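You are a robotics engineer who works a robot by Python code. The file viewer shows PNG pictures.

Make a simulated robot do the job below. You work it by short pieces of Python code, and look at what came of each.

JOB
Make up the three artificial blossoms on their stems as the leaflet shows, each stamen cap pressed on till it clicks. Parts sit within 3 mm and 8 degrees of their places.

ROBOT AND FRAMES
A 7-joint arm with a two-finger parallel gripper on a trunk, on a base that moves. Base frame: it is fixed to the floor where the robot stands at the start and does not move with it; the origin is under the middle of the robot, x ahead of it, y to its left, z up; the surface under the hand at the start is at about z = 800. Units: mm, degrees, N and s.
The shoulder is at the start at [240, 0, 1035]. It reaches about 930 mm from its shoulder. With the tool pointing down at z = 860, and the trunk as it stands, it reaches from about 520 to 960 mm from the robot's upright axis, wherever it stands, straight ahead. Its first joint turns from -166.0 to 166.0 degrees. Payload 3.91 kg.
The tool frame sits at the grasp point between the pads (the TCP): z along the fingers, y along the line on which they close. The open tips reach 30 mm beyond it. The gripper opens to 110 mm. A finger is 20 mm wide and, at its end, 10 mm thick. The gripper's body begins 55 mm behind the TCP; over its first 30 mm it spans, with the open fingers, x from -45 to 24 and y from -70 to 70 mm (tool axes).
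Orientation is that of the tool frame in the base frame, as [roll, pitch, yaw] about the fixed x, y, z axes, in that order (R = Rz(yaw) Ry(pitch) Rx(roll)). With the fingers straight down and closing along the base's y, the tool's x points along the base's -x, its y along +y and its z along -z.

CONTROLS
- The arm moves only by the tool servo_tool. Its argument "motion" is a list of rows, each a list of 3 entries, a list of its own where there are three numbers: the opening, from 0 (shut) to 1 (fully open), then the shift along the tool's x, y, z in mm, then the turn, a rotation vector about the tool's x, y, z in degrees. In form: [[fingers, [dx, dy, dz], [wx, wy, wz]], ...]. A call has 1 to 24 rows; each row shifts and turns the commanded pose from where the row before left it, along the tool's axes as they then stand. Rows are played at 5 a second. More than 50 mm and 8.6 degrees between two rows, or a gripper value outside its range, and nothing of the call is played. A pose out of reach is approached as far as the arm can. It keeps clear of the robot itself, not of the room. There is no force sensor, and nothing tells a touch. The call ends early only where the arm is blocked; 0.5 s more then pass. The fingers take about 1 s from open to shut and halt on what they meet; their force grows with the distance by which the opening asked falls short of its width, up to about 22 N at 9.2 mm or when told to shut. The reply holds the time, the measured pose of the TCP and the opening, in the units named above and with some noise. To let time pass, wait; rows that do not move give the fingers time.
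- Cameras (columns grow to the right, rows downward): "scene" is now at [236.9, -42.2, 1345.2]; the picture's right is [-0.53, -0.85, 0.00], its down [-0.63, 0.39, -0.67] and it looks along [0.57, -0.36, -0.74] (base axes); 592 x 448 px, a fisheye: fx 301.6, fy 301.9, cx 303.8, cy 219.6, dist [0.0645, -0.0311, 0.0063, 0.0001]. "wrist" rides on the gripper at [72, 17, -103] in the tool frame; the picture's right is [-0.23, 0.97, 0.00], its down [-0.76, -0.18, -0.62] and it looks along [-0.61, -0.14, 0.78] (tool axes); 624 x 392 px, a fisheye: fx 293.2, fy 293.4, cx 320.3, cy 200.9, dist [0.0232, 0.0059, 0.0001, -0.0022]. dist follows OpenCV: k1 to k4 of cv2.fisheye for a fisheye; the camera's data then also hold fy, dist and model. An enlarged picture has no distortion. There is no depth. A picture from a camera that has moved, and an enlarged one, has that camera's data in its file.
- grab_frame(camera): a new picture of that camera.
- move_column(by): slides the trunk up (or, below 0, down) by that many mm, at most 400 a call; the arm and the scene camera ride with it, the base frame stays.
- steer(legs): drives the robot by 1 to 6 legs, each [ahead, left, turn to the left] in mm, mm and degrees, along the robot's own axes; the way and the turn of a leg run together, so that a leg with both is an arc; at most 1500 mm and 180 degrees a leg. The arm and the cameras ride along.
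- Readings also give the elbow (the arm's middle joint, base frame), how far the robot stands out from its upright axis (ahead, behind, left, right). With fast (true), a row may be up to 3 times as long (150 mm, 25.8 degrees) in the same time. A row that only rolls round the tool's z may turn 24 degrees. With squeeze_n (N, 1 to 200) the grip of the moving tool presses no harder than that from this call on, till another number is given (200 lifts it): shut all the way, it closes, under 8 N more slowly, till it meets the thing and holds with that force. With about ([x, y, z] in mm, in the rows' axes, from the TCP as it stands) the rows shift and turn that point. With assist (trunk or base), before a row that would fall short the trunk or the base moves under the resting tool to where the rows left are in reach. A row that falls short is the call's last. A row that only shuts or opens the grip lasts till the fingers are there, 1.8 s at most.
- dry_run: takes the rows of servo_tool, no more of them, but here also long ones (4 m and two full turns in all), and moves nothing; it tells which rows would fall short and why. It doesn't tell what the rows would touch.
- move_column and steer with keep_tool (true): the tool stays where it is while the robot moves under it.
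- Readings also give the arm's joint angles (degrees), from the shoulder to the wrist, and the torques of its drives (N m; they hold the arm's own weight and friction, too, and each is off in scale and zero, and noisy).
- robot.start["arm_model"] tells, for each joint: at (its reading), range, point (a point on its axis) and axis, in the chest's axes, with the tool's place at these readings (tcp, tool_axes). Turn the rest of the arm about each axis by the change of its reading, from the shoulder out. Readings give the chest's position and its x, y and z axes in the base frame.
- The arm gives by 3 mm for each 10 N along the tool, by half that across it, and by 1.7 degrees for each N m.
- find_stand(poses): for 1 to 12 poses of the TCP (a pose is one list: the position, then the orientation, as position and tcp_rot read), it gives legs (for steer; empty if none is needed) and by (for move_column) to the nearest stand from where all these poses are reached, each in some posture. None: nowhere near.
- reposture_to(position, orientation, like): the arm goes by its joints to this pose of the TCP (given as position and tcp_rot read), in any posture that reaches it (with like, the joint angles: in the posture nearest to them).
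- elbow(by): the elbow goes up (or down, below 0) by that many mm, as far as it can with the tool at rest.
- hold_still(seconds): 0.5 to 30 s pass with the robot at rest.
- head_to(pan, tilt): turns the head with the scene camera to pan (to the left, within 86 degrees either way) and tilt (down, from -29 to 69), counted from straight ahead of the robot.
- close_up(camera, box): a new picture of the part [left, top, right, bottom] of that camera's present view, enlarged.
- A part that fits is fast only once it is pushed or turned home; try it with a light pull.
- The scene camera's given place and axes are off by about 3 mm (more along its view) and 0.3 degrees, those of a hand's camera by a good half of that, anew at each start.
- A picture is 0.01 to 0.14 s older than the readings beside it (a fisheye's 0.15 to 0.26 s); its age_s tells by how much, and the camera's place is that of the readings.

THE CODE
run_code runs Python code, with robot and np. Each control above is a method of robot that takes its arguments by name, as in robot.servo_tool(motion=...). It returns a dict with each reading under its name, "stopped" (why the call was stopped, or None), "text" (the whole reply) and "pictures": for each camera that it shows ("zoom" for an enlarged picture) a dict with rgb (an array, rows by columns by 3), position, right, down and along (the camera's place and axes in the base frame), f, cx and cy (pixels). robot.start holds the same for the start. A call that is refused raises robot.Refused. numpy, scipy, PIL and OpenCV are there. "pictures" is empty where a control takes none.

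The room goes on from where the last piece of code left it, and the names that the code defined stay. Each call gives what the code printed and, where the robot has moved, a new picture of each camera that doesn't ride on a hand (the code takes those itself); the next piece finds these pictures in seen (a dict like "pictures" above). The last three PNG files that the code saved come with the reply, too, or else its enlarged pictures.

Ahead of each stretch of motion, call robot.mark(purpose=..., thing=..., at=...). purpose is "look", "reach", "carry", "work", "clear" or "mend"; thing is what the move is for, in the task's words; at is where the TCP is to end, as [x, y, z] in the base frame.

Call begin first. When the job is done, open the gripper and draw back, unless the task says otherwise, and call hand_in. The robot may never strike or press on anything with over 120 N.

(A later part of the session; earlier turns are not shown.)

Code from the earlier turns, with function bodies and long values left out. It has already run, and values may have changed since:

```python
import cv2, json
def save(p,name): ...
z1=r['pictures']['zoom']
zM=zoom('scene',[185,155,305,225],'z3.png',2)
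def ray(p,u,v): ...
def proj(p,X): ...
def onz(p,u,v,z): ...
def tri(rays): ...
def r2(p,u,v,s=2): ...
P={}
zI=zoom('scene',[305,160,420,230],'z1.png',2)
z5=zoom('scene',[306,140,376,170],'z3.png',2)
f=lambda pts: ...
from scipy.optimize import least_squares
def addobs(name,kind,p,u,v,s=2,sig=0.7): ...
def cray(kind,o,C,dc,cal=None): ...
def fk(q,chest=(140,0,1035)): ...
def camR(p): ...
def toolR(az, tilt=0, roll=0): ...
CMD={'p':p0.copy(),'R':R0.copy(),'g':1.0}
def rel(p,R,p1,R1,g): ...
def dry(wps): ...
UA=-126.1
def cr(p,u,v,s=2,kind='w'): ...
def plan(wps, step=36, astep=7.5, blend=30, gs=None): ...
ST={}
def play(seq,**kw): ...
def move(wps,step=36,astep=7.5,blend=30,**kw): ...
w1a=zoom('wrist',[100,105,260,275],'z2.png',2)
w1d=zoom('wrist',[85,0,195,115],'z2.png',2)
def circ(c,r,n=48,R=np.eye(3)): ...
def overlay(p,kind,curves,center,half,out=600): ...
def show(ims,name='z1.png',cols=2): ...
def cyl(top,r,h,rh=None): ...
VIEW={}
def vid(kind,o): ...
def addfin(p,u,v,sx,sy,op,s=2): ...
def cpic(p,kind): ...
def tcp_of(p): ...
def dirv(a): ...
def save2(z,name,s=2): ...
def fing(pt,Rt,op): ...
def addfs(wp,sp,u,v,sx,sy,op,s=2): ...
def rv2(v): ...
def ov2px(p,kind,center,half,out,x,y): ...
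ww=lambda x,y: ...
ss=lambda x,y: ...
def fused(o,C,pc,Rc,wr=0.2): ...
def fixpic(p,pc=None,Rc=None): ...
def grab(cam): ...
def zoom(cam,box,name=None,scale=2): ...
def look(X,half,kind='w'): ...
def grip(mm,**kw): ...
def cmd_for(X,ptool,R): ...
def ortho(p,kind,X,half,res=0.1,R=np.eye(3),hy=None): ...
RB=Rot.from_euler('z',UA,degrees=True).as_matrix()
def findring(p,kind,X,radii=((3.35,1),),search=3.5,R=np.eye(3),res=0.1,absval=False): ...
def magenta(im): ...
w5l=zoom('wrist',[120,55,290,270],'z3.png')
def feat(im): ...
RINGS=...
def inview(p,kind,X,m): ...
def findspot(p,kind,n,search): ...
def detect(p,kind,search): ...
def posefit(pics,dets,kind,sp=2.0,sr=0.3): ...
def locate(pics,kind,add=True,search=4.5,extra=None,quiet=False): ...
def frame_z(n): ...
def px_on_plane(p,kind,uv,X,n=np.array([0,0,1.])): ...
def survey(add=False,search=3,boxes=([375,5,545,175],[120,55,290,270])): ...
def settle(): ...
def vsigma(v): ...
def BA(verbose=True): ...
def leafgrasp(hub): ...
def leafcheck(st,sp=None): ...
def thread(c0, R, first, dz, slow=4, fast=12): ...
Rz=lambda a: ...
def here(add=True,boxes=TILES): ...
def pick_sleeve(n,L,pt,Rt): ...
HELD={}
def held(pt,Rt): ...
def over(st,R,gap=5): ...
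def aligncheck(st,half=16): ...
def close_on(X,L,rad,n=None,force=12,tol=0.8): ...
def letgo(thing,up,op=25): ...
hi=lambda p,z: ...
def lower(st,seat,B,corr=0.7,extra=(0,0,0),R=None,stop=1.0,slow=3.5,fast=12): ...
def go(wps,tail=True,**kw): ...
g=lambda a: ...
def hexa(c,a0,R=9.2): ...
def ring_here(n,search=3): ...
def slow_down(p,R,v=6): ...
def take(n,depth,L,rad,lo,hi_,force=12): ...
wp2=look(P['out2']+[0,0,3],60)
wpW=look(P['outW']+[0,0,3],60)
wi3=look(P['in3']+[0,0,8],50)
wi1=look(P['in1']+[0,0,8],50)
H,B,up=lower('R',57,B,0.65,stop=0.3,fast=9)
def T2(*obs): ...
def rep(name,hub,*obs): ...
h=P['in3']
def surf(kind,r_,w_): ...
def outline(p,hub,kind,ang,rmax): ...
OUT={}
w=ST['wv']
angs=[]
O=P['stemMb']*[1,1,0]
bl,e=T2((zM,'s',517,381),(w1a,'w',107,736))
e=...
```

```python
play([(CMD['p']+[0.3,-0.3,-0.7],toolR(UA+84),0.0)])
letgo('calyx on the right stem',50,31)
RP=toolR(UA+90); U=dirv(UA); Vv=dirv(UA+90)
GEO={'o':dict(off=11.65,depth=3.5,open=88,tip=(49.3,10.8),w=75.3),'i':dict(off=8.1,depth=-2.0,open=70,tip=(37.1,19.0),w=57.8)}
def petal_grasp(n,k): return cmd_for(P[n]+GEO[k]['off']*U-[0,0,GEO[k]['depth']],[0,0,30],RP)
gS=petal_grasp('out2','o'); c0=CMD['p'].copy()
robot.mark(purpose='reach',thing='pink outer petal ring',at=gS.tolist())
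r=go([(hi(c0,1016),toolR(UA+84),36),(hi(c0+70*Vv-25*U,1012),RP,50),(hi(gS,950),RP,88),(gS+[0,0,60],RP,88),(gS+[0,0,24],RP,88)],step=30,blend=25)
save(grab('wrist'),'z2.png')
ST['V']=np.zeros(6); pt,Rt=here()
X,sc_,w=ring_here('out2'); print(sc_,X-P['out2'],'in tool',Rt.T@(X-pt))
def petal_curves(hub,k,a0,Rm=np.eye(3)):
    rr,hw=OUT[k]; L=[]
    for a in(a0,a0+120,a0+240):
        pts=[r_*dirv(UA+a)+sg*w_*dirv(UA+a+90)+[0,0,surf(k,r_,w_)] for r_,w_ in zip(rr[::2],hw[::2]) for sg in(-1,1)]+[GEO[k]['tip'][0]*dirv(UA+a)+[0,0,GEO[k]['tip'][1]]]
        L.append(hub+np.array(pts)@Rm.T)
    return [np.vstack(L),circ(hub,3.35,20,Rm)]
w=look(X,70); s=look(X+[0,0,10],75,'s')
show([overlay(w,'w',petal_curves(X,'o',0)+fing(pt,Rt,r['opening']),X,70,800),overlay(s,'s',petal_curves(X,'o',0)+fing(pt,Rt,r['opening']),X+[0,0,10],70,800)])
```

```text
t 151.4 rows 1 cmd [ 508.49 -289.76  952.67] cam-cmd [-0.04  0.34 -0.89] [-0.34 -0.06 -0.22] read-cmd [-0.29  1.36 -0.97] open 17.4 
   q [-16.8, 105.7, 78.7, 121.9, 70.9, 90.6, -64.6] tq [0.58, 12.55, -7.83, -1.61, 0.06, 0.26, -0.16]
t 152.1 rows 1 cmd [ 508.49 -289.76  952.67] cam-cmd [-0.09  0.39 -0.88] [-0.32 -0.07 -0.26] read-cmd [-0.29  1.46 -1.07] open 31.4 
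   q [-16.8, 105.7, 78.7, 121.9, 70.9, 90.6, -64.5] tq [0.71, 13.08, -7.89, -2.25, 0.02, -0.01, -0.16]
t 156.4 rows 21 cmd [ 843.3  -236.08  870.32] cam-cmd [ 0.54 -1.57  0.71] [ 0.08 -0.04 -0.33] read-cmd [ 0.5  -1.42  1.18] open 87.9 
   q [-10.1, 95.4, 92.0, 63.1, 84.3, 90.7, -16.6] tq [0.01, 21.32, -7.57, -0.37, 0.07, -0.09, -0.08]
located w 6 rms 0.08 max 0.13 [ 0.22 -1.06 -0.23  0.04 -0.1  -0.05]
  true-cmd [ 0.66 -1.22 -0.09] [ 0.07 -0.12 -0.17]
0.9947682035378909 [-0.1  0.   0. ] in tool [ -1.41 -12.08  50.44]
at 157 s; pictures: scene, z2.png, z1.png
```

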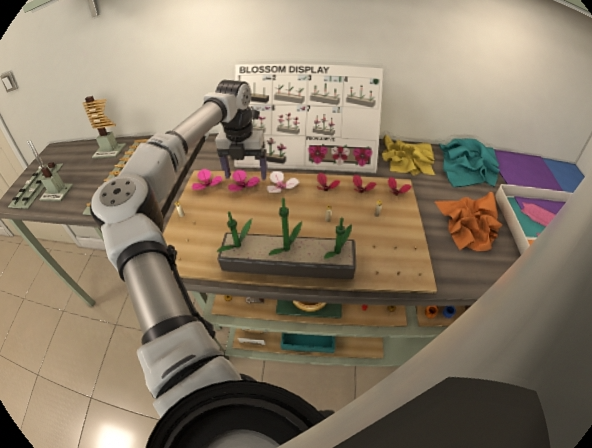

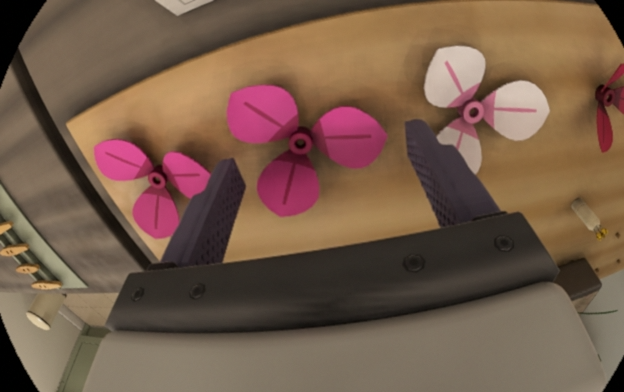

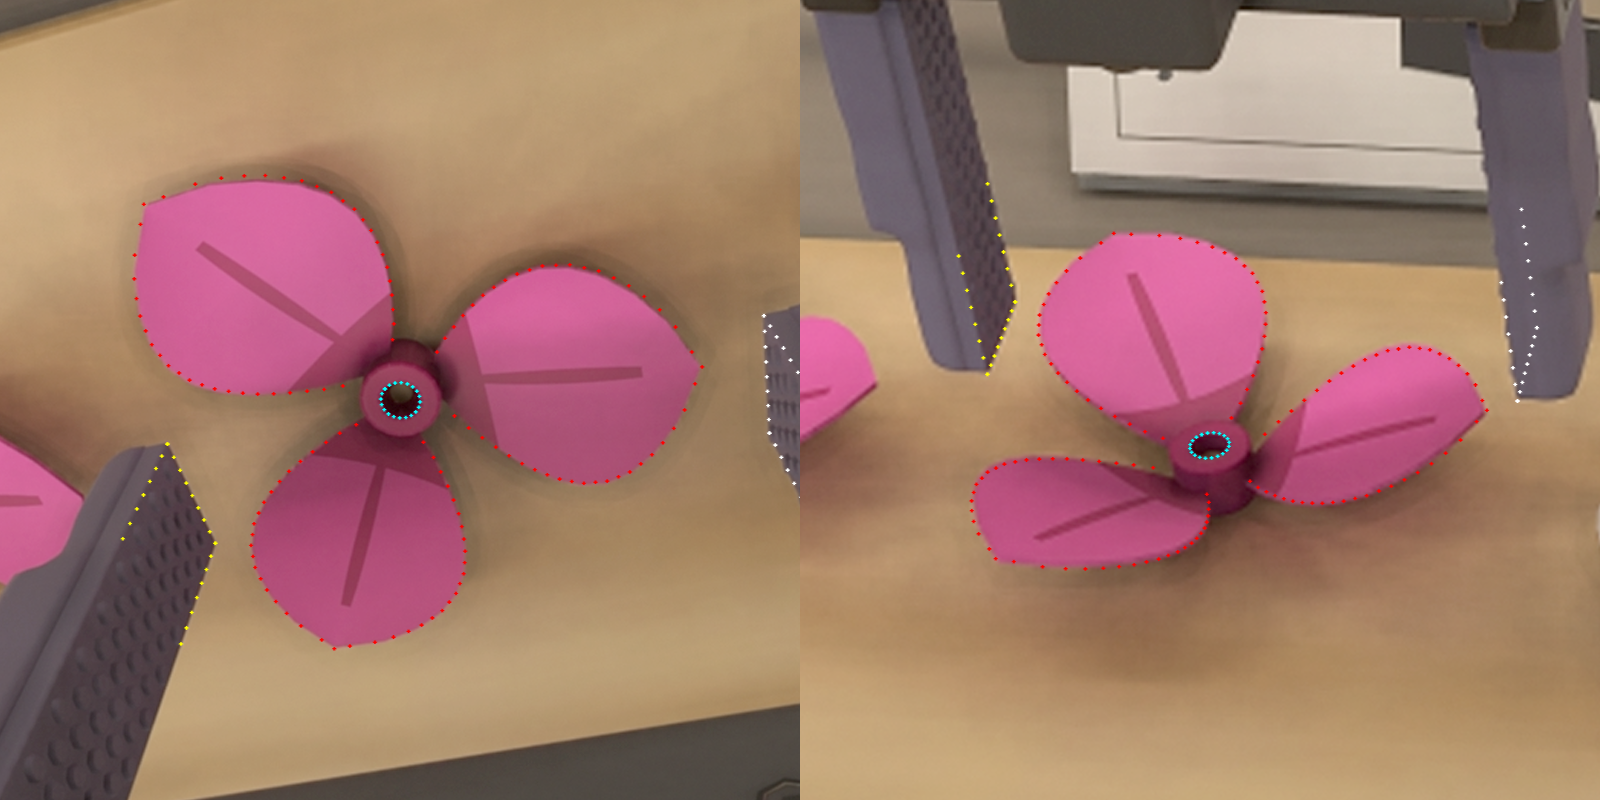

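```python
def ring_model(k):
    rr,hw=OUT[k]; pts=[];tan=[]
    rr=np.r_[rr,GEO[k]['tip'][0]]; hw=np.r_[hw,0]
    for a in(0,120,240):
        for sg in(-1,1):
            c=np.array([r_*dirv(a)+sg*w_*dirv(a+90)+[0,0,surf(k,r_,w_)-0.5] for r_,w_ in zip(rr,hw)]); t=np.gradient(c,axis=0)
            pts.append(c[5:-1]); tan.append(t[5:-1])
    for rad,n in((6.8,40),(3.35,24)):
        c=circ([0,0,0],rad,n)[:-1]; pts.append(c); tan.append(np.cross([0,0,1],c))
    return np.vstack(pts),np.vstack(tan)
def fitring(views,k,hub,Rm,prior=(2,3),sr=(2.5,1.2,0.7)):
    # Rm: ring frame (x along a petal) in the base frame
    M,Tn=ring_model(k); x=np.zeros(6)
    pose=lambda x:(hub+x[:3],rv2(x[3:]).as_matrix()@Rm)
    for s_ in sr:
        h,R=pose(x); data=[]
        for p,kind in views:
            q=cpic(p,kind); W=h+M@R.T; uv=proj(q,W); t=proj(q,W+0.05*Tn@R.T)-uv; n=np.stack([-t[:,1],t[:,0]],1); n/=np.linalg.norm(n,axis=1)[:,None]
            sc_=q['f']/((h-q['position'])@q['along']); d=np.linspace(-s_,s_,41)*sc_
            S=(uv[:,None]+n[:,None]*d[None,:,None]).astype(np.float32)
            im=np.log(cv2.GaussianBlur(p['rgb'].astype(np.float32),(0,0),0.8)+12); im=np.dstack([im.mean(2),2*(im[...,0]-im[...,1]),2*(im[...,1]-im[...,2])])
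            c=cv2.remap(im,S[...,0],S[...,1],cv2.INTER_LINEAR); g=np.linalg.norm(np.gradient(c,axis=1),axis=2)/(d[1]-d[0])
            g=g*np.exp(-0.5*(d/(s_*sc_))**2); j=g.argmax(1); H_,W_=p['rgb'].shape[:2]
            ok=(g.max(1)>0.025)&(j>0)&(j<40)&(uv.min(1)>5)&(uv[:,0]<W_-6)&(uv[:,1]<H_-6)
            data.append((q,ok,uv[ok]+n[ok]*d[j[ok]][:,None],n[ok],sc_))
        def res(x,raw=False):
            h,R=pose(x); r_=np.concatenate([((proj(q,h+M[ok]@R.T)-e)*n).sum(1)/sc_ for q,ok,e,n,sc_ in data])
            return r_ if raw else np.r_[r_/0.25,x[:3]/prior[0],x[3:]/prior[1]]
        x=least_squares(res,x,loss='cauchy').x
    h,R=pose(x); rr=res(x,True)
    yaw=(np.degrees(np.arctan2(R[1,0],R[0,0]))-UA)%120
    print('ring fit: shift',x[:3],'yaw %.1f'%yaw,'tilt',R[:2,2]*57.3,'inliers',int((abs(rr)<0.35).sum()),'/',len(M)*len(views))
    return h,R
def ring_views(h,half=62):
    w=look(h+[0,0,4],half); s=look(h+[0,0,4],half+5,'s'); return [(w,'w'),(s,'s')]
def ring_show(vs,k,h,R,extra=(),name='z1.png',half=62):
    M,_=ring_model(k); W=h+M[::2]@R.T
    show([overlay(p,kd,[W]+list(extra),h,half,800) for p,kd in vs],name)
h,Rr=fitring([(w,'w'),(s,'s')],'o',X,RB)
p=gS-0.5*ST['off']*[1,1,0]
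r=slow_down(p,RP); pt,Rt=here(); X,sc_,w=ring_here('out2'); e=Rt.T@(X-pt); print(sc_,'in tool',e)
assert sc_>0.6
err=np.array([e[0],e[1]+11.65,0]); seq=[]; c=CMD['p'].copy()
if np.linalg.norm(err)>0.7: c=c+0.85*Rt@err; seq.append((c,RP,84/110))
seq.append((c,RP,0.0)); r=play(seq,squeeze_n=8); r=settle(); print(r['opening'])
RINGS.pop('out2'); pt,Rt=here(add=False)
vs=ring_views(X); h,Rr=fitring(vs,'o',X,RB); print('in tool',Rt.T@(h-pt)); ring_show(vs,'o',h,Rr,fing(pt,Rt,r['opening']))
```

```text
ring fit: shift [-0.06  0.04  0.5 ] yaw 0.0 tilt [-0.32  0.22] inliers 521 / 572
t 158.5 rows 6 cmd [ 842.97 -235.47  846.32] cam-cmd [ 1.21 -0.24 -1.9 ] [ 0.07 -0.05 -0.26] read-cmd [ 0.43 -0.23 -1.92] open 87.9 
   q [-10.5, 93.6, 93.2, 63.9, 85.5, 88.7, -16.9] tq [0.13, 21.53, -7.82, -0.23, 0.11, -0.1, -0.17]
located w 5 rms 0.05 max 0.07 [-0.01 -0.39 -1.24  0.01 -0.06 -0.03]
  true-cmd [ 0.43 -0.37 -1.57] [ 0.02 -0.07 -0.11]
0.9892080776597759 in tool [ -0.07 -11.31  24.94]
t 164.2 rows 1 cmd [ 842.97 -235.47  846.32] cam-cmd [ 1.29 -0.11 -1.73] [ 0.04 -0.05 -0.24] read-cmd [ 0.53 -0.13 -1.82] open 74.6 
   q [-10.5, 93.6, 93.2, 63.9, 85.5, 88.7, -16.9] tq [0.58, 21.64, -7.92, -0.28, 0.0, -0.03, -0.14]
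74.6
located w 3 rms 0.03 max 0.04 [ 0.16 -0.28 -1.08 -0.05 -0.02  0.01]
  true-cmd [ 0.52 -0.39 -1.43] [-0.03 -0.03 -0.08]
ring fit: shift [0.22 0.12 0.66] yaw 119.7 tilt [-0.5  0.1] inliers 485 / 572
in tool [ -0.04 -11.52  24.41]
at 166 s; pictures: scene, z1.png
```

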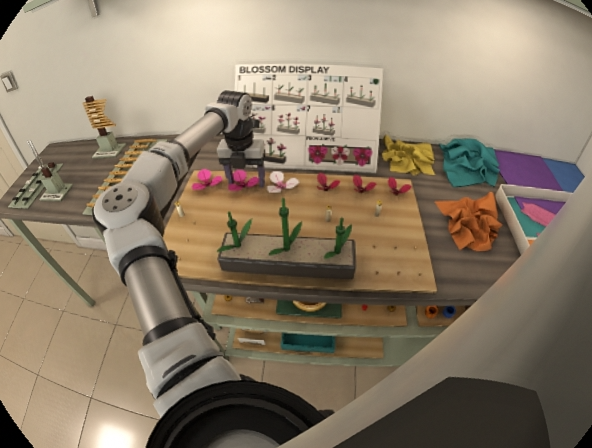

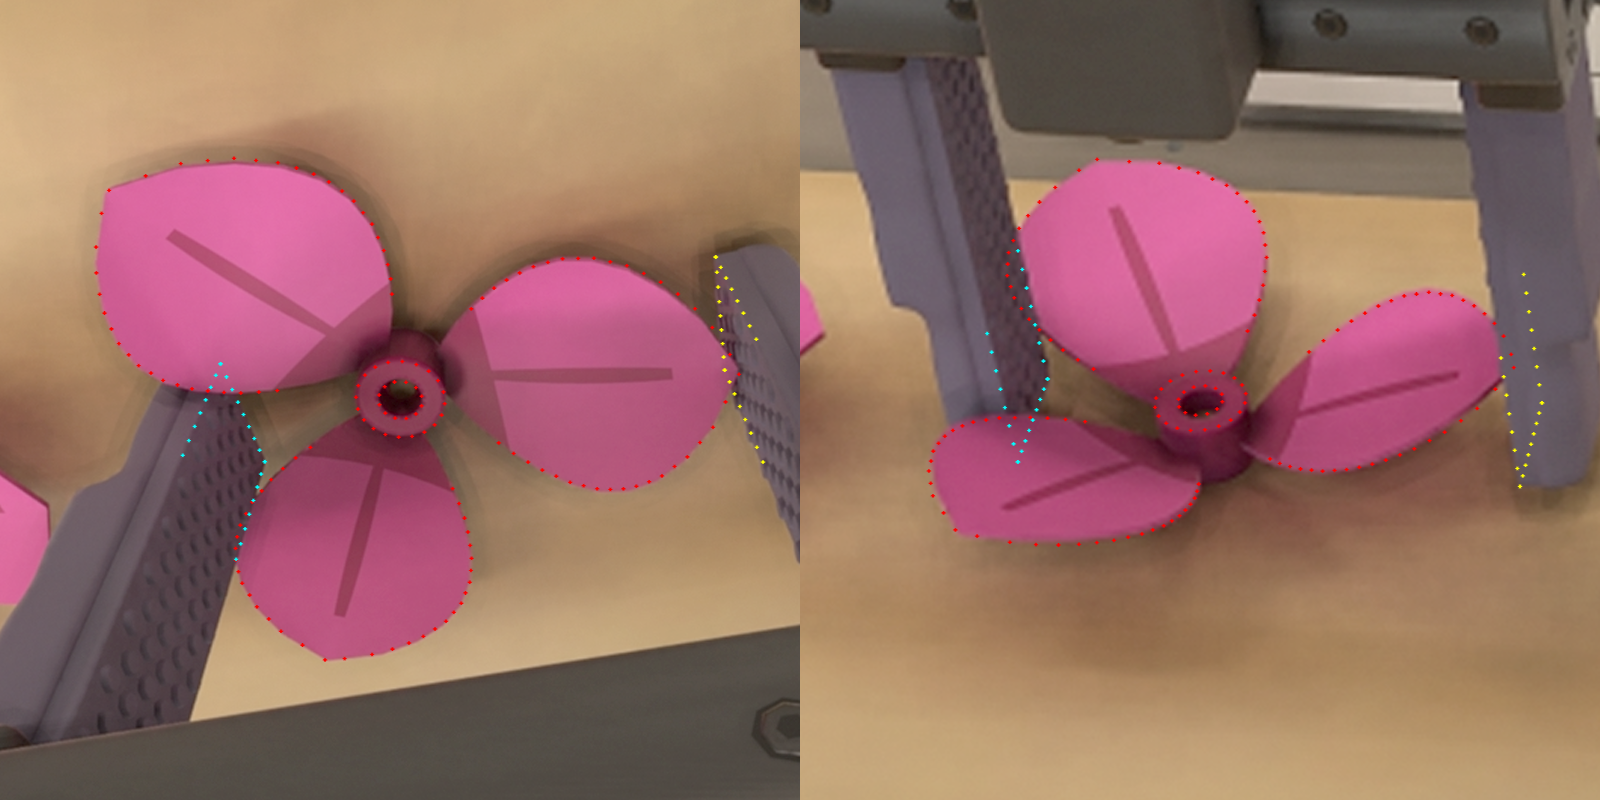

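```python
ringT=(Rt.T@(h-pt),Rt.T@Rr)
RO=toolR(UA+120)
HELD.update(top=ringT[0]+[0,0,0.5],up=Rt.T@np.array([0,0,1.]),L=10,r=7)
tgt=over('R',RO,3.5)
robot.mark(purpose='carry',thing='pink outer petal ring to the right stem',at=(tgt-[0,0,31]).tolist())
c0=CMD['p'].copy()
r=play([(c0+[0,0,z],RP,0.0) for z in(2,5.5,10,16,20)]); r=settle()
pt,Rt=here(add=False); vs=ring_views(pt+Rt@ringT[0]); h,Rr=fitring(vs,'o',pt+Rt@ringT[0],Rt@ringT[1]); print('in tool',Rt.T@(h-pt),r['opening']); ring_show(vs,'o',h,Rr)
```

```text
t 167.9 rows 5 cmd [ 842.97 -235.47  866.32] cam-cmd [-0.26 -0.66 -1.21] [ 0.12 -0.12 -0.25] read-cmd [ 1.13 -1.73 -1.12] open 74.6 
   q [-10.4, 95.1, 92.3, 63.6, 84.5, 90.2, -16.8] tq [0.69, 21.43, -7.84, -0.85, 0.07, -0.03, -0.09]
located w 3 rms 0.07 max 0.09 [ 0.51 -0.55 -0.56 -0.06 -0.03 -0.02]
  true-cmd [ 0.6  -0.77 -0.8 ] [-0.01 -0.07 -0.1 ]
ring fit: shift [-0.56  0.51  0.8 ] yaw 119.7 tilt [-0.31  0.28] inliers 443 / 572
in tool [ -0.79 -11.6   23.61] 74.6
at 170 s; pictures: scene, z1.png
```

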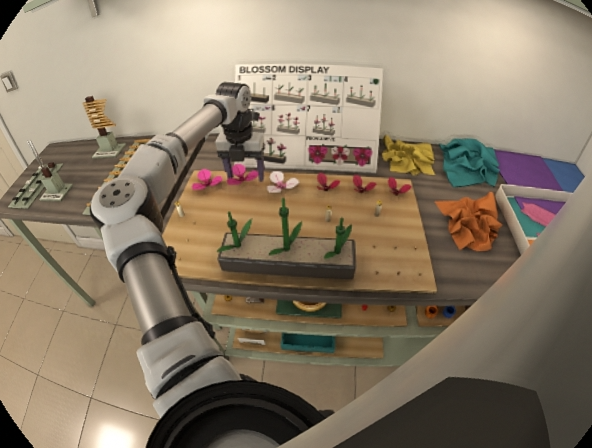

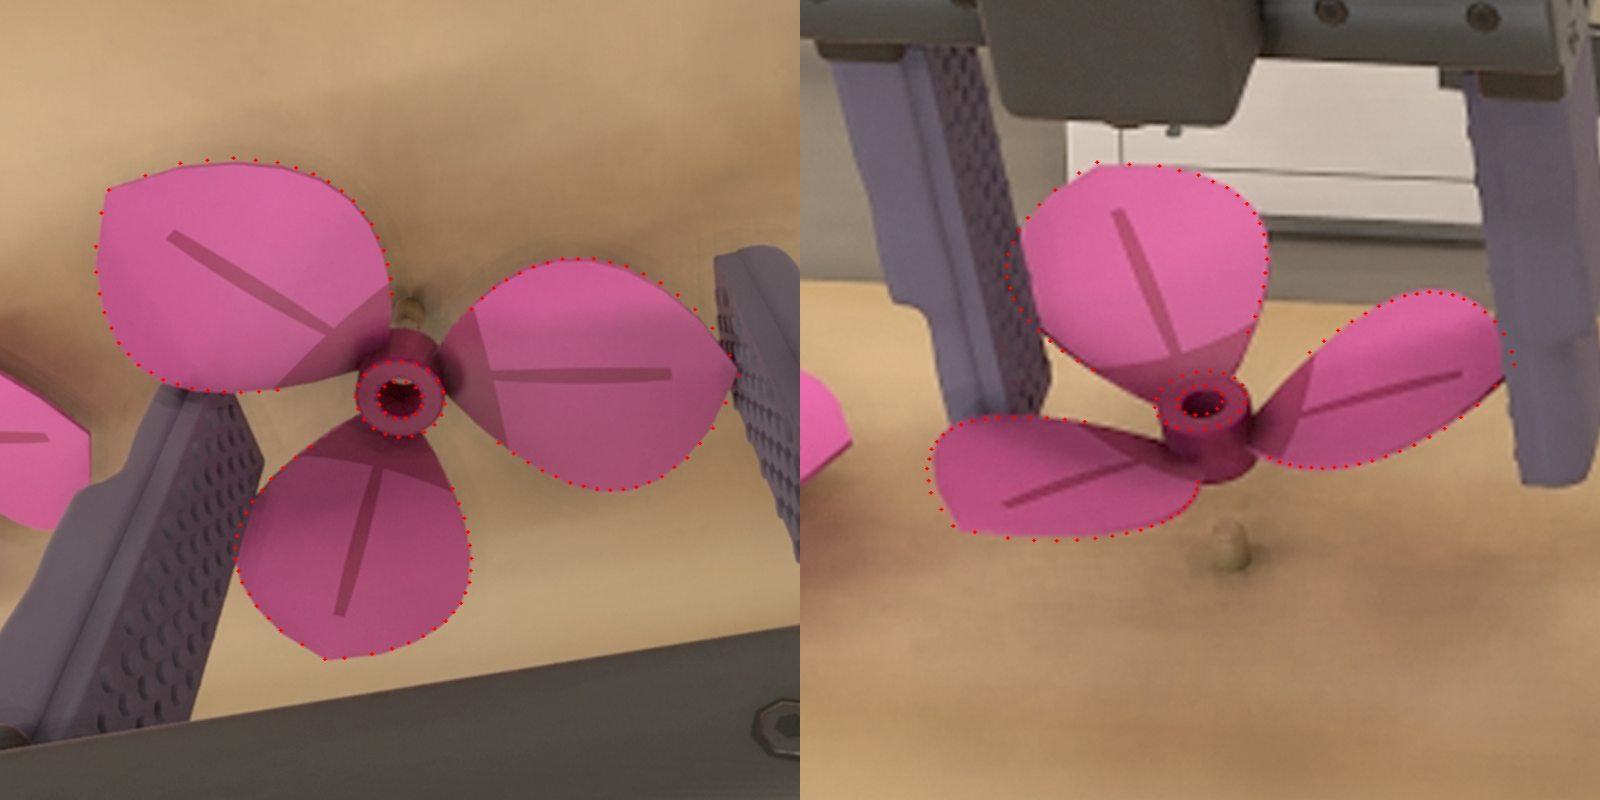

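```python
def scene_loc():
    pics=[look(P['stemLb'],75,'s'),look(P['stemMb'],75,'s'),look(P['stemRb'],75,'s')]
    key=vid('s',pics[0]['position']); VIEW.setdefault(key,np.zeros(6))
    dets=[detect(p,'s',1.5) for p in pics]; e=posefit(pics,dets,'s',0.4,0.04)
    print('  scene',0 if e is None else len(e),VIEW[key])
def ringcheck(st,k,seat=None):
    pt,Rt=here(add=False); scene_loc(); S=P['stem'+st]
    h0,R0_=pt+Rt@ringT[0],Rt@ringT[1]
    vs=ring_views(h0,62 if k=='o' else 48); h,Rr=fitring(vs,k,h0,R0_); print('in tool',Rt.T@(h-pt))
    up=Rr[:,2]; w=look(h,14); Hh=h-[0,0,0.5]
    Bm=Hh-10*up; print('bottom - tip',Bm-S) if seat is None else print('bottom - seat',Bm-P['stem'+st+'b']-[0,0,seat])
    M,_=ring_model(k); W=h+M[::2]@Rr.T; s=look(h,22,'s')
    cv=[circ(Hh,3.35,24),circ(Bm,3.35,24),circ(S,1.5,12),circ(S-[0,0,2.5],3,24),circ(Bm,7)]
    show([overlay(p,kd,[W],h,62 if k=='o' else 48,650) for p,kd in vs]+[overlay(w,'w',cv,h,12,650),overlay(s,'s',cv,h-[0,0,5],16,650)])
    ST.update(h=h,Rr=Rr,wv=w); return Hh,Bm,up
c0=CMD['p'].copy()
r=go([(c0+[0,0,45],RP,None),(hi(c0*0.55+tgt*0.45+25*Vv,tgt[2]+5),toolR(UA+104),None),(hi(tgt+60*Vv-25*U,tgt[2]+20),toolR(UA+116),None),(tgt+[0,0,20],RO,None),(tgt,RO,None)],step=26,blend=30)
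H,B,up=ringcheck('R','o')
```

```text
t 176.4 rows 21 cmd [ 507.27 -300.36  997.52] cam-cmd [ 0.48  0.04 -0.59] [ 0.09 -0.24 -0.29] read-cmd [ 1.13 -0.74 -0.72] open 74.6 
   q [-14.7, 109.3, 74.7, 117.1, 66.1, 94.1, -99.7] tq [0.52, 12.38, -7.7, -2.55, 0.09, -0.11, -0.12]
located w 31 rms 0.09 max 0.21 [ 0.27 -0.47 -0.    0.01 -0.05 -0.03]
  true-cmd [ 0.53 -0.39 -0.1 ] [ 0.05 -0.14 -0.15]
  scene 34 [ 0.07 -0.01 -0.15 -0.   -0.   -0.  ]
ring fit: shift [-0.05  0.03 -0.07] yaw 29.8 tilt [-0.27  0.18] inliers 442 / 572
in tool [ -0.1  -11.54  24.48]
bottom - tip [ 0.61 -0.38  3.34]
at 181 s; pictures: scene, z1.png
```

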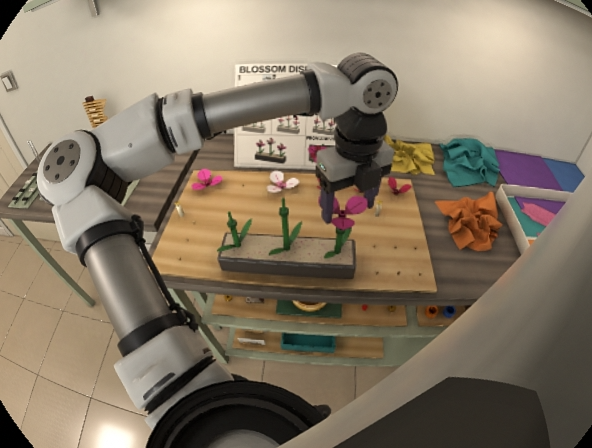

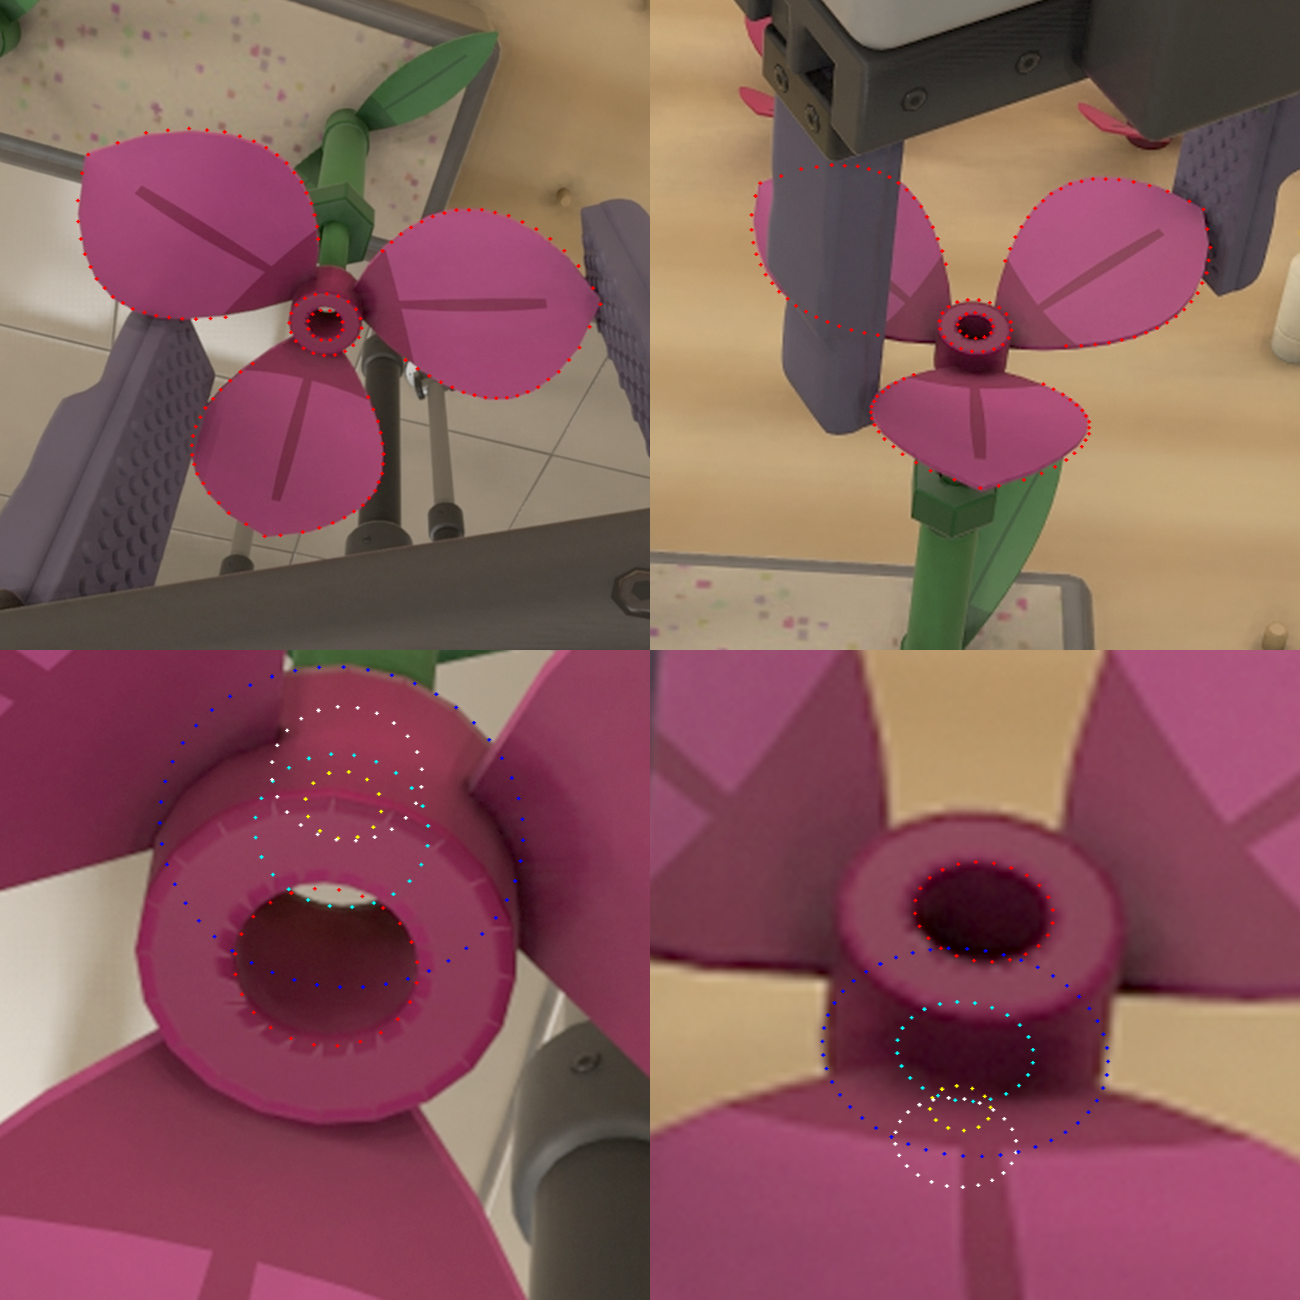

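```python
def lower_ring(st,k,seat,B,corr=0.75,stop=0.5,R=None):
    S=P['stem'+st]; R=CMD['R'] if R is None else R
    c0=CMD['p']+(S-B)*[corr,corr,0]; dz=P['stem'+st+'b'][2]+seat+stop-B[2]
    t=dry([(c0+[0,0,dz],R)]); assert t.startswith('every'),t
    r=play(thread(c0,R,B[2]-S[2],dz,2.5,5)); r=settle()
    return ringcheck(st,k,seat)
H,B,up=lower_ring('R','o',71,B)
```

```text
t 185.6 rows 11 cmd [ 506.81 -300.08  966.59] cam-cmd [ 0.8   1.18 -0.82] [-0.03  0.08 -0.39] read-cmd [-0.41  0.78 -0.99] open 74.6 
   q [-14.8, 107.5, 78.1, 119.4, 69.0, 91.3, -100.3] tq [-1.29, 12.61, -7.5, -3.49, 0.61, 0.47, -0.06]
located w 32 rms 0.06 max 0.14 [ 0.42 -0.37 -0.63 -0.05  0.09 -0.07]
  true-cmd [ 0.52 -0.11 -0.65] [-0.07  0.14 -0.21]
  scene 34 [ 0.1  -0.09 -0.18 -0.01  0.01 -0.  ]
ring fit: shift [-0.19  0.28  0.8 ] yaw 29.9 tilt [0.01 0.21] inliers 419 / 572
in tool [ -0.26 -11.78  23.6 ]
bottom - seat [-0.14  0.38  0.8 ]
at 190 s; pictures: scene, z1.png
```

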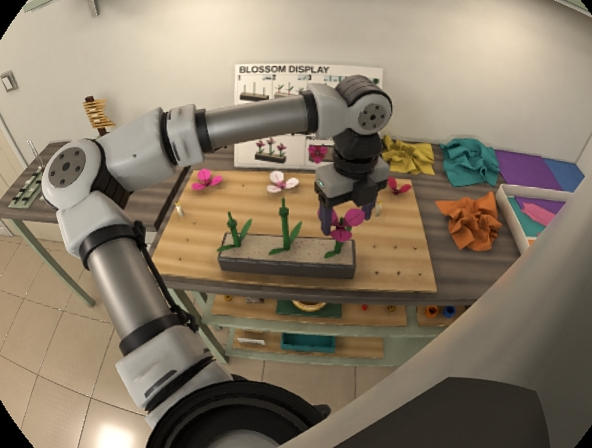

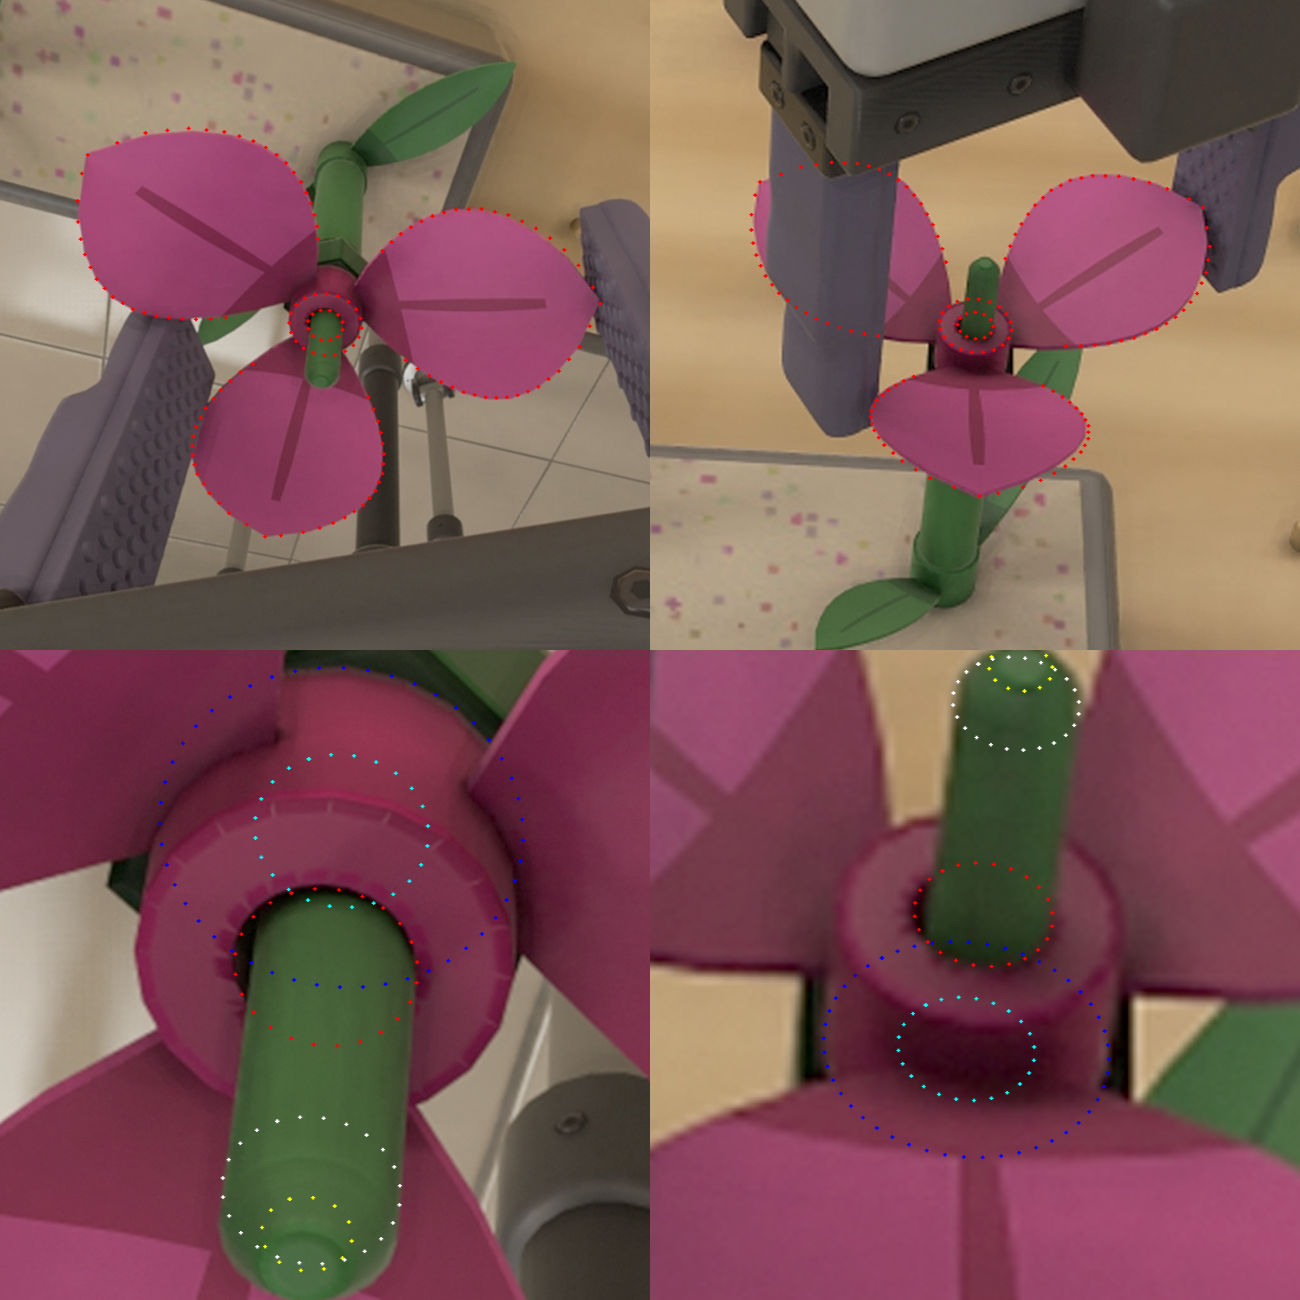

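```python
play([(CMD['p']+[0.1,-0.6,-0.3],RO,0.0)])
letgo('pink outer petal ring on the right stem',45,87)
gS=petal_grasp('out1','o'); c0=CMD['p'].copy()
robot.mark(purpose='reach',thing='second pink outer petal ring',at=gS.tolist())
seq=[(c0+[0,0,z],RO,87/110) for z in(3,9)]; c1=seq[-1][0]
wps=[(hi(c0,1016),RO,87),(hi(c0+85*Vv-35*U,1014),toolR(UA+112),87),(hi(gS,955),RP,87),(gS+[0,0,62],RP,87),(gS+[0,0,24],RP,87)]
r=go(wps,step=32,blend=25)
ST['V']=np.zeros(6); pt,Rt=here()
X,sc_,w=ring_here('out1'); print(sc_,X-P['out1'],'in tool',Rt.T@(X-pt))
def placed(st,k,seat,yaw,name='z1.png',views=None):
    h0=P['stem'+st+'b']+[0,0,seat+10.5]; s=look(h0,62,'s')
    h,Rr=fitring([(s,'s')],k,h0,Rz(UA+yaw),prior=(0.4,3),sr=(3.5,1.5,0.7))
    M,_=ring_model(k); return overlay(s,'s',[h0+M[::2]@Rz(UA+yaw).T],h0,62,800)
scene_loc(); show([placed('R','o',71,30),overlay(look(X,70),'w',petal_curves(X,'o',0)+fing(pt,Rt,r['opening']),X,70,800)])
```

```text
t 192.1 rows 1 cmd [ 506.91 -300.68  966.29] cam-cmd [ 0.68  1.68 -0.6 ] [-0.04  0.02 -0.33] read-cmd [-0.31  1.28 -0.69] open 74.6 
   q [-14.9, 107.4, 78.0, 119.3, 69.0, 91.3, -100.3] tq [0.46, 13.51, -7.68, -2.22, 0.28, 0.16, -0.17]
t 192.8 rows 1 cmd [ 506.91 -300.68  966.29] cam-cmd [ 1.37 -0.17 -0.27] [-0.01  0.03 -0.33] read-cmd [ 1.59 -1.02 -0.89] open 87.4 
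   q [-14.7, 107.5, 78.1, 119.2, 69.1, 91.3, -100.2] tq [0.61, 12.74, -8.24, -2.35, 0.12, -0.03, -0.14]
t 197.6 rows 23 cmd [ 904.92 -151.34  870.31] cam-cmd [ 0.01 -0.05 -0.6 ] [-0.2   0.13 -0.03] read-cmd [ 0.48 -1.66 -0.51] open 87.4 
   q [-11.9, 93.3, 88.8, 49.3, 88.0, 93.0, -1.4] tq [0.51, 22.89, -6.5, -0.09, 0.1, -0.08, -0.21]
located w 3 rms 0.08 max 0.1 [-0.26 -0.29  0.07  0.01 -0.    0.1 ]
  true-cmd [-0.28 -0.39  0.04] [-0.06  0.04  0.09]
0.9941001123012637 [-0.2  0.1  0. ] in tool [ -0.2  -12.15  50.53]
  scene 34 [ 0.03 -0.04 -0.11 -0.01  0.01  0.  ]
ring fit: shift [ 1.9  -1.82 -2.92] yaw 27.0 tilt [-0.25  0.34] inliers 240 / 286
at 198 s; pictures: scene, z1.png
```

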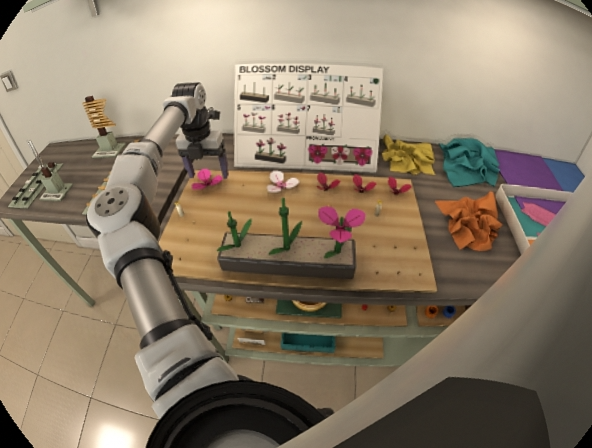

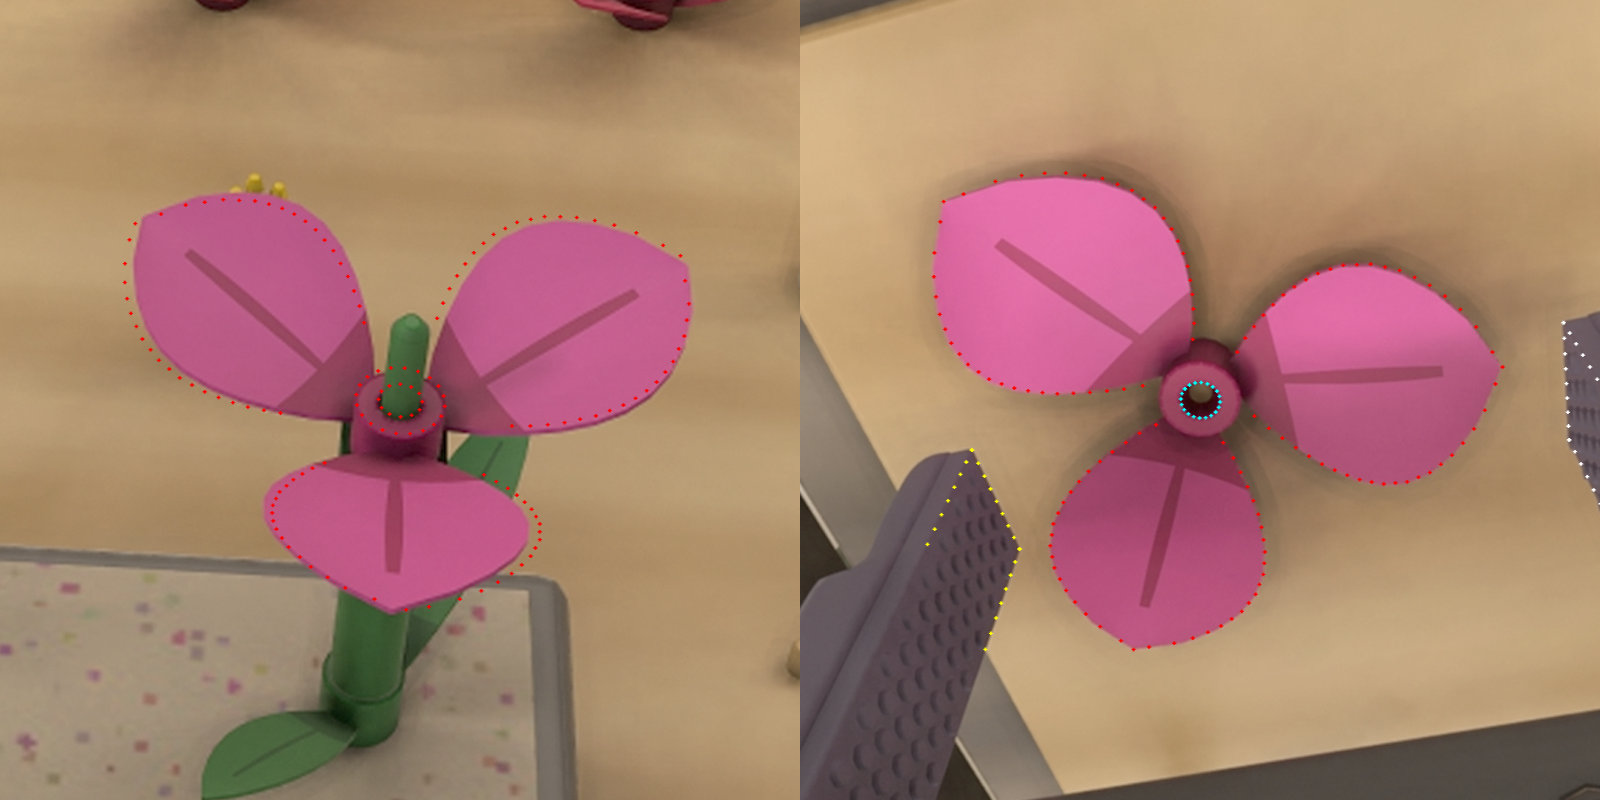

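```python
def take_ring(n,k):
    global ringT
    G=GEO[k]; p=petal_grasp(n,k)-0.5*ST['off']*[1,1,0]
    r=slow_down(p,RP); pt,Rt=here(); X,sc_,w=ring_here(n); e=Rt.T@(X-pt); print(sc_,'in tool',e)
    assert sc_>0.6
    err=np.array([e[0],e[1]+G['off'],0]); seq=[]; c=CMD['p'].copy()
    if np.linalg.norm(err)>0.7: c=c+0.85*Rt@err; seq.append((c,RP,(G['open']-4.5)/110))
    seq.append((c,RP,0.0)); r=play(seq,squeeze_n=8); r=settle()
    assert abs(r['opening']-G['w']+0.7)<2.5,r['opening']
    pt,Rt=here(add=False); RINGS.pop(n)
    vs=ring_views(X,62 if k=='o' else 48); h,Rr=fitring(vs,k,X,RB); print('in tool',Rt.T@(h-pt))
    assert np.abs(Rr[:2,2]).max()*57.3<2.0
    ringT=(Rt.T@(h-pt),Rt.T@Rr); HELD.update(top=ringT[0]+[0,0,0.5],up=Rt.T@np.array([0,0,1.]),L=10,r=7)
    return vs,h,Rr
def lift_go(wps,**kw):
    # slow first 10 mm off the peg, then on without a stop
    t=dry([w[:2] for w in wps]); assert t.startswith('every'),t
    c0=CMD['p'].copy(); R=CMD['R'].copy(); pre=[(c0+[0,0,z],R,CMD['g']) for z in(2.5,7.5)]
    CMD['p']=pre[-1][0]; p,R1,g=wps[-1]; seq=plan(wps[:-1]+[(np.array(p)+[0,0,5],R1,g)],**kw); CMD['p']=c0
    seq=pre+seq+[(np.array(p)+[0,0,z],R1,seq[-1][2]) for z in(2,0.6,0)]
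    print('rows',len(seq)); play(seq); return settle()
vs,h,Rr=take_ring('out1','o')
tgt=over('L',RO,3.5); c0=CMD['p'].copy()
robot.mark(purpose='carry',thing='pink outer petal ring to the left stem',at=(tgt-[0,0,31]).tolist())
r=lift_go([(c0+[0,0,70],RP,None),(hi(c0*0.4+tgt*0.6,tgt[2]+18),toolR(UA+110),None),(tgt+[0,0,22],RO,None),(tgt,RO,None)],step=29,blend=30)
H,B,up=ringcheck('L','o')
```

```text
t 199.6 rows 6 cmd [ 905.07 -151.15  846.31] cam-cmd [ 1.35 -1.06 -1.34] [-0.05  0.26 -0.05] read-cmd [ 0.53 -1.95 -2.21] open 87.4 
   q [-12.0, 91.4, 89.8, 49.5, 88.9, 91.0, -1.5] tq [0.15, 23.12, -6.47, 0.72, 0.09, -0.1, -0.19]
located w 2 rms 0.1 max 0.1 [ 0.14 -0.79 -0.47 -0.05 -0.02  0.01]
  true-cmd [ 0.51 -1.09 -0.67] [-0.08  0.07 -0.  ]
0.9882267312601983 in tool [ -1.13 -11.98  25.81]
t 205.4 rows 2 cmd [ 904.45 -150.35  846.3 ] cam-cmd [ 0.12 -0.27  0.52] [-0.13  0.08 -0.07] read-cmd [ 0.45 -0.35 -0.9 ] open 74.4 
   q [-12.2, 91.5, 89.7, 49.9, 88.8, 91.1, -1.5] tq [0.51, 23.07, -6.81, 0.14, 0.05, -0.04, -0.16]
located w 2 rms 0.04 max 0.05 [ 0.21 -0.65 -0.4  -0.04 -0.02  0.01]
  true-cmd [ 0.34 -0.78 -0.29] [-0.09  0.01 -0.02]
ring fit: shift [0.12 0.17 0.69] yaw 0.3 tilt [-0.01 -0.  ] inliers 466 / 572
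in tool [  0.12 -11.75  25.51]
rows 20
t 211.7 rows 20 cmd [ 626.76 -135.82  998.62] cam-cmd [ 0.76 -0.47 -0.24] [-0.12  0.03 -0.21] read-cmd [ 0.74  0.52 -1.52] open 74.4 
   q [-42.6, 108.2, 74.6, 115.4, 66.8, 95.2, -70.1] tq [1.05, 12.74, -7.85, -2.51, 0.12, -0.12, -0.17]
located w 17 rms 0.13 max 0.44 [ 0.93  0.41 -0.58 -0.05  0.08 -0.11]
  true-cmd [ 1.04  0.39 -0.47] [-0.1   0.1  -0.19]
  scene 34 [ 0.03 -0.05 -0.07 -0.    0.   -0.  ]
ring fit: shift [ 0.09 -0.21  0.28] yaw 30.1 tilt [0.22 0.17] inliers 460 / 572
in tool [  0.23 -11.55  25.23]
bottom - tip [1.09 0.11 3.29]
at 215 s; pictures: scene, z1.png
```

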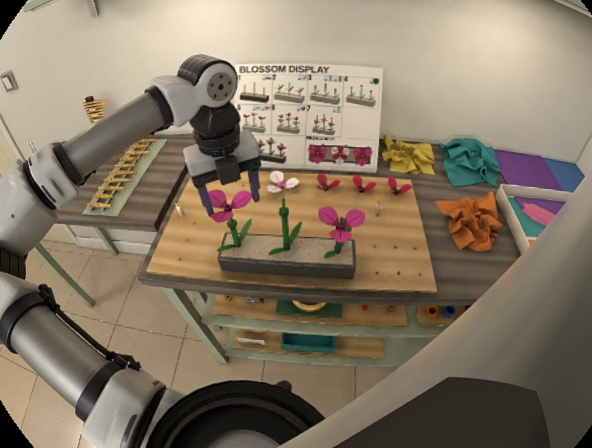

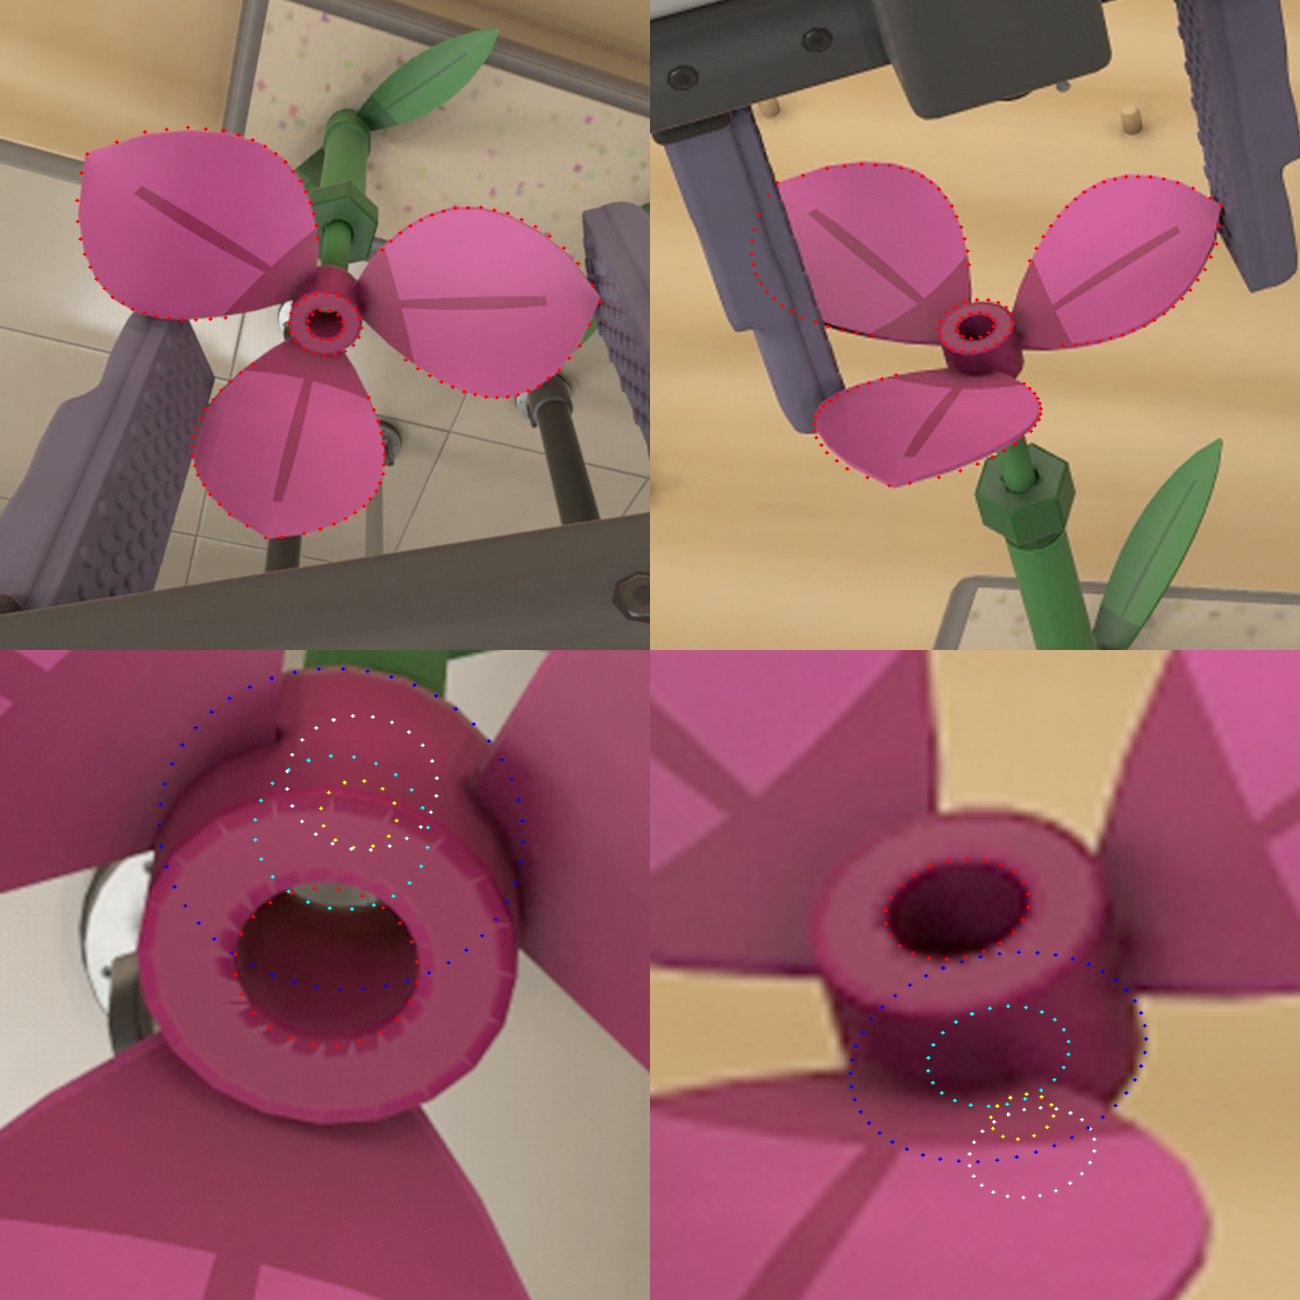

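```python
H,B,up=lower_ring('L','o',71,B,corr=0.7,stop=0.2)
```

```text
t 219.9 rows 11 cmd [ 625.99 -135.9   967.44] cam-cmd [ 1.92  0.5  -0.96] [-0.04  0.01 -0.34] read-cmd [ 0.41  0.1  -0.24] open 74.4 
   q [-42.7, 106.3, 77.8, 117.8, 69.8, 92.6, -71.0] tq [0.55, 12.96, -7.17, -1.55, 0.01, -0.13, -0.18]
located w 9 rms 0.05 max 0.11 [-0.02 -0.47  0.12  0.04  0.03 -0.11]
  true-cmd [ 0.41 -0.13  0.05] [ 0.02  0.04 -0.22]
  scene 34 [ 0.08 -0.08 -0.22 -0.01  0.   -0.01]
ring fit: shift [-0.13 -0.08 -0.07] yaw 30.1 tilt [ 0.34 -0.04] inliers 461 / 572
in tool [ -0.   -11.66  25.58]
bottom - seat [-0.51 -0.26  0.39]
at 224 s; pictures: scene, z1.png
```

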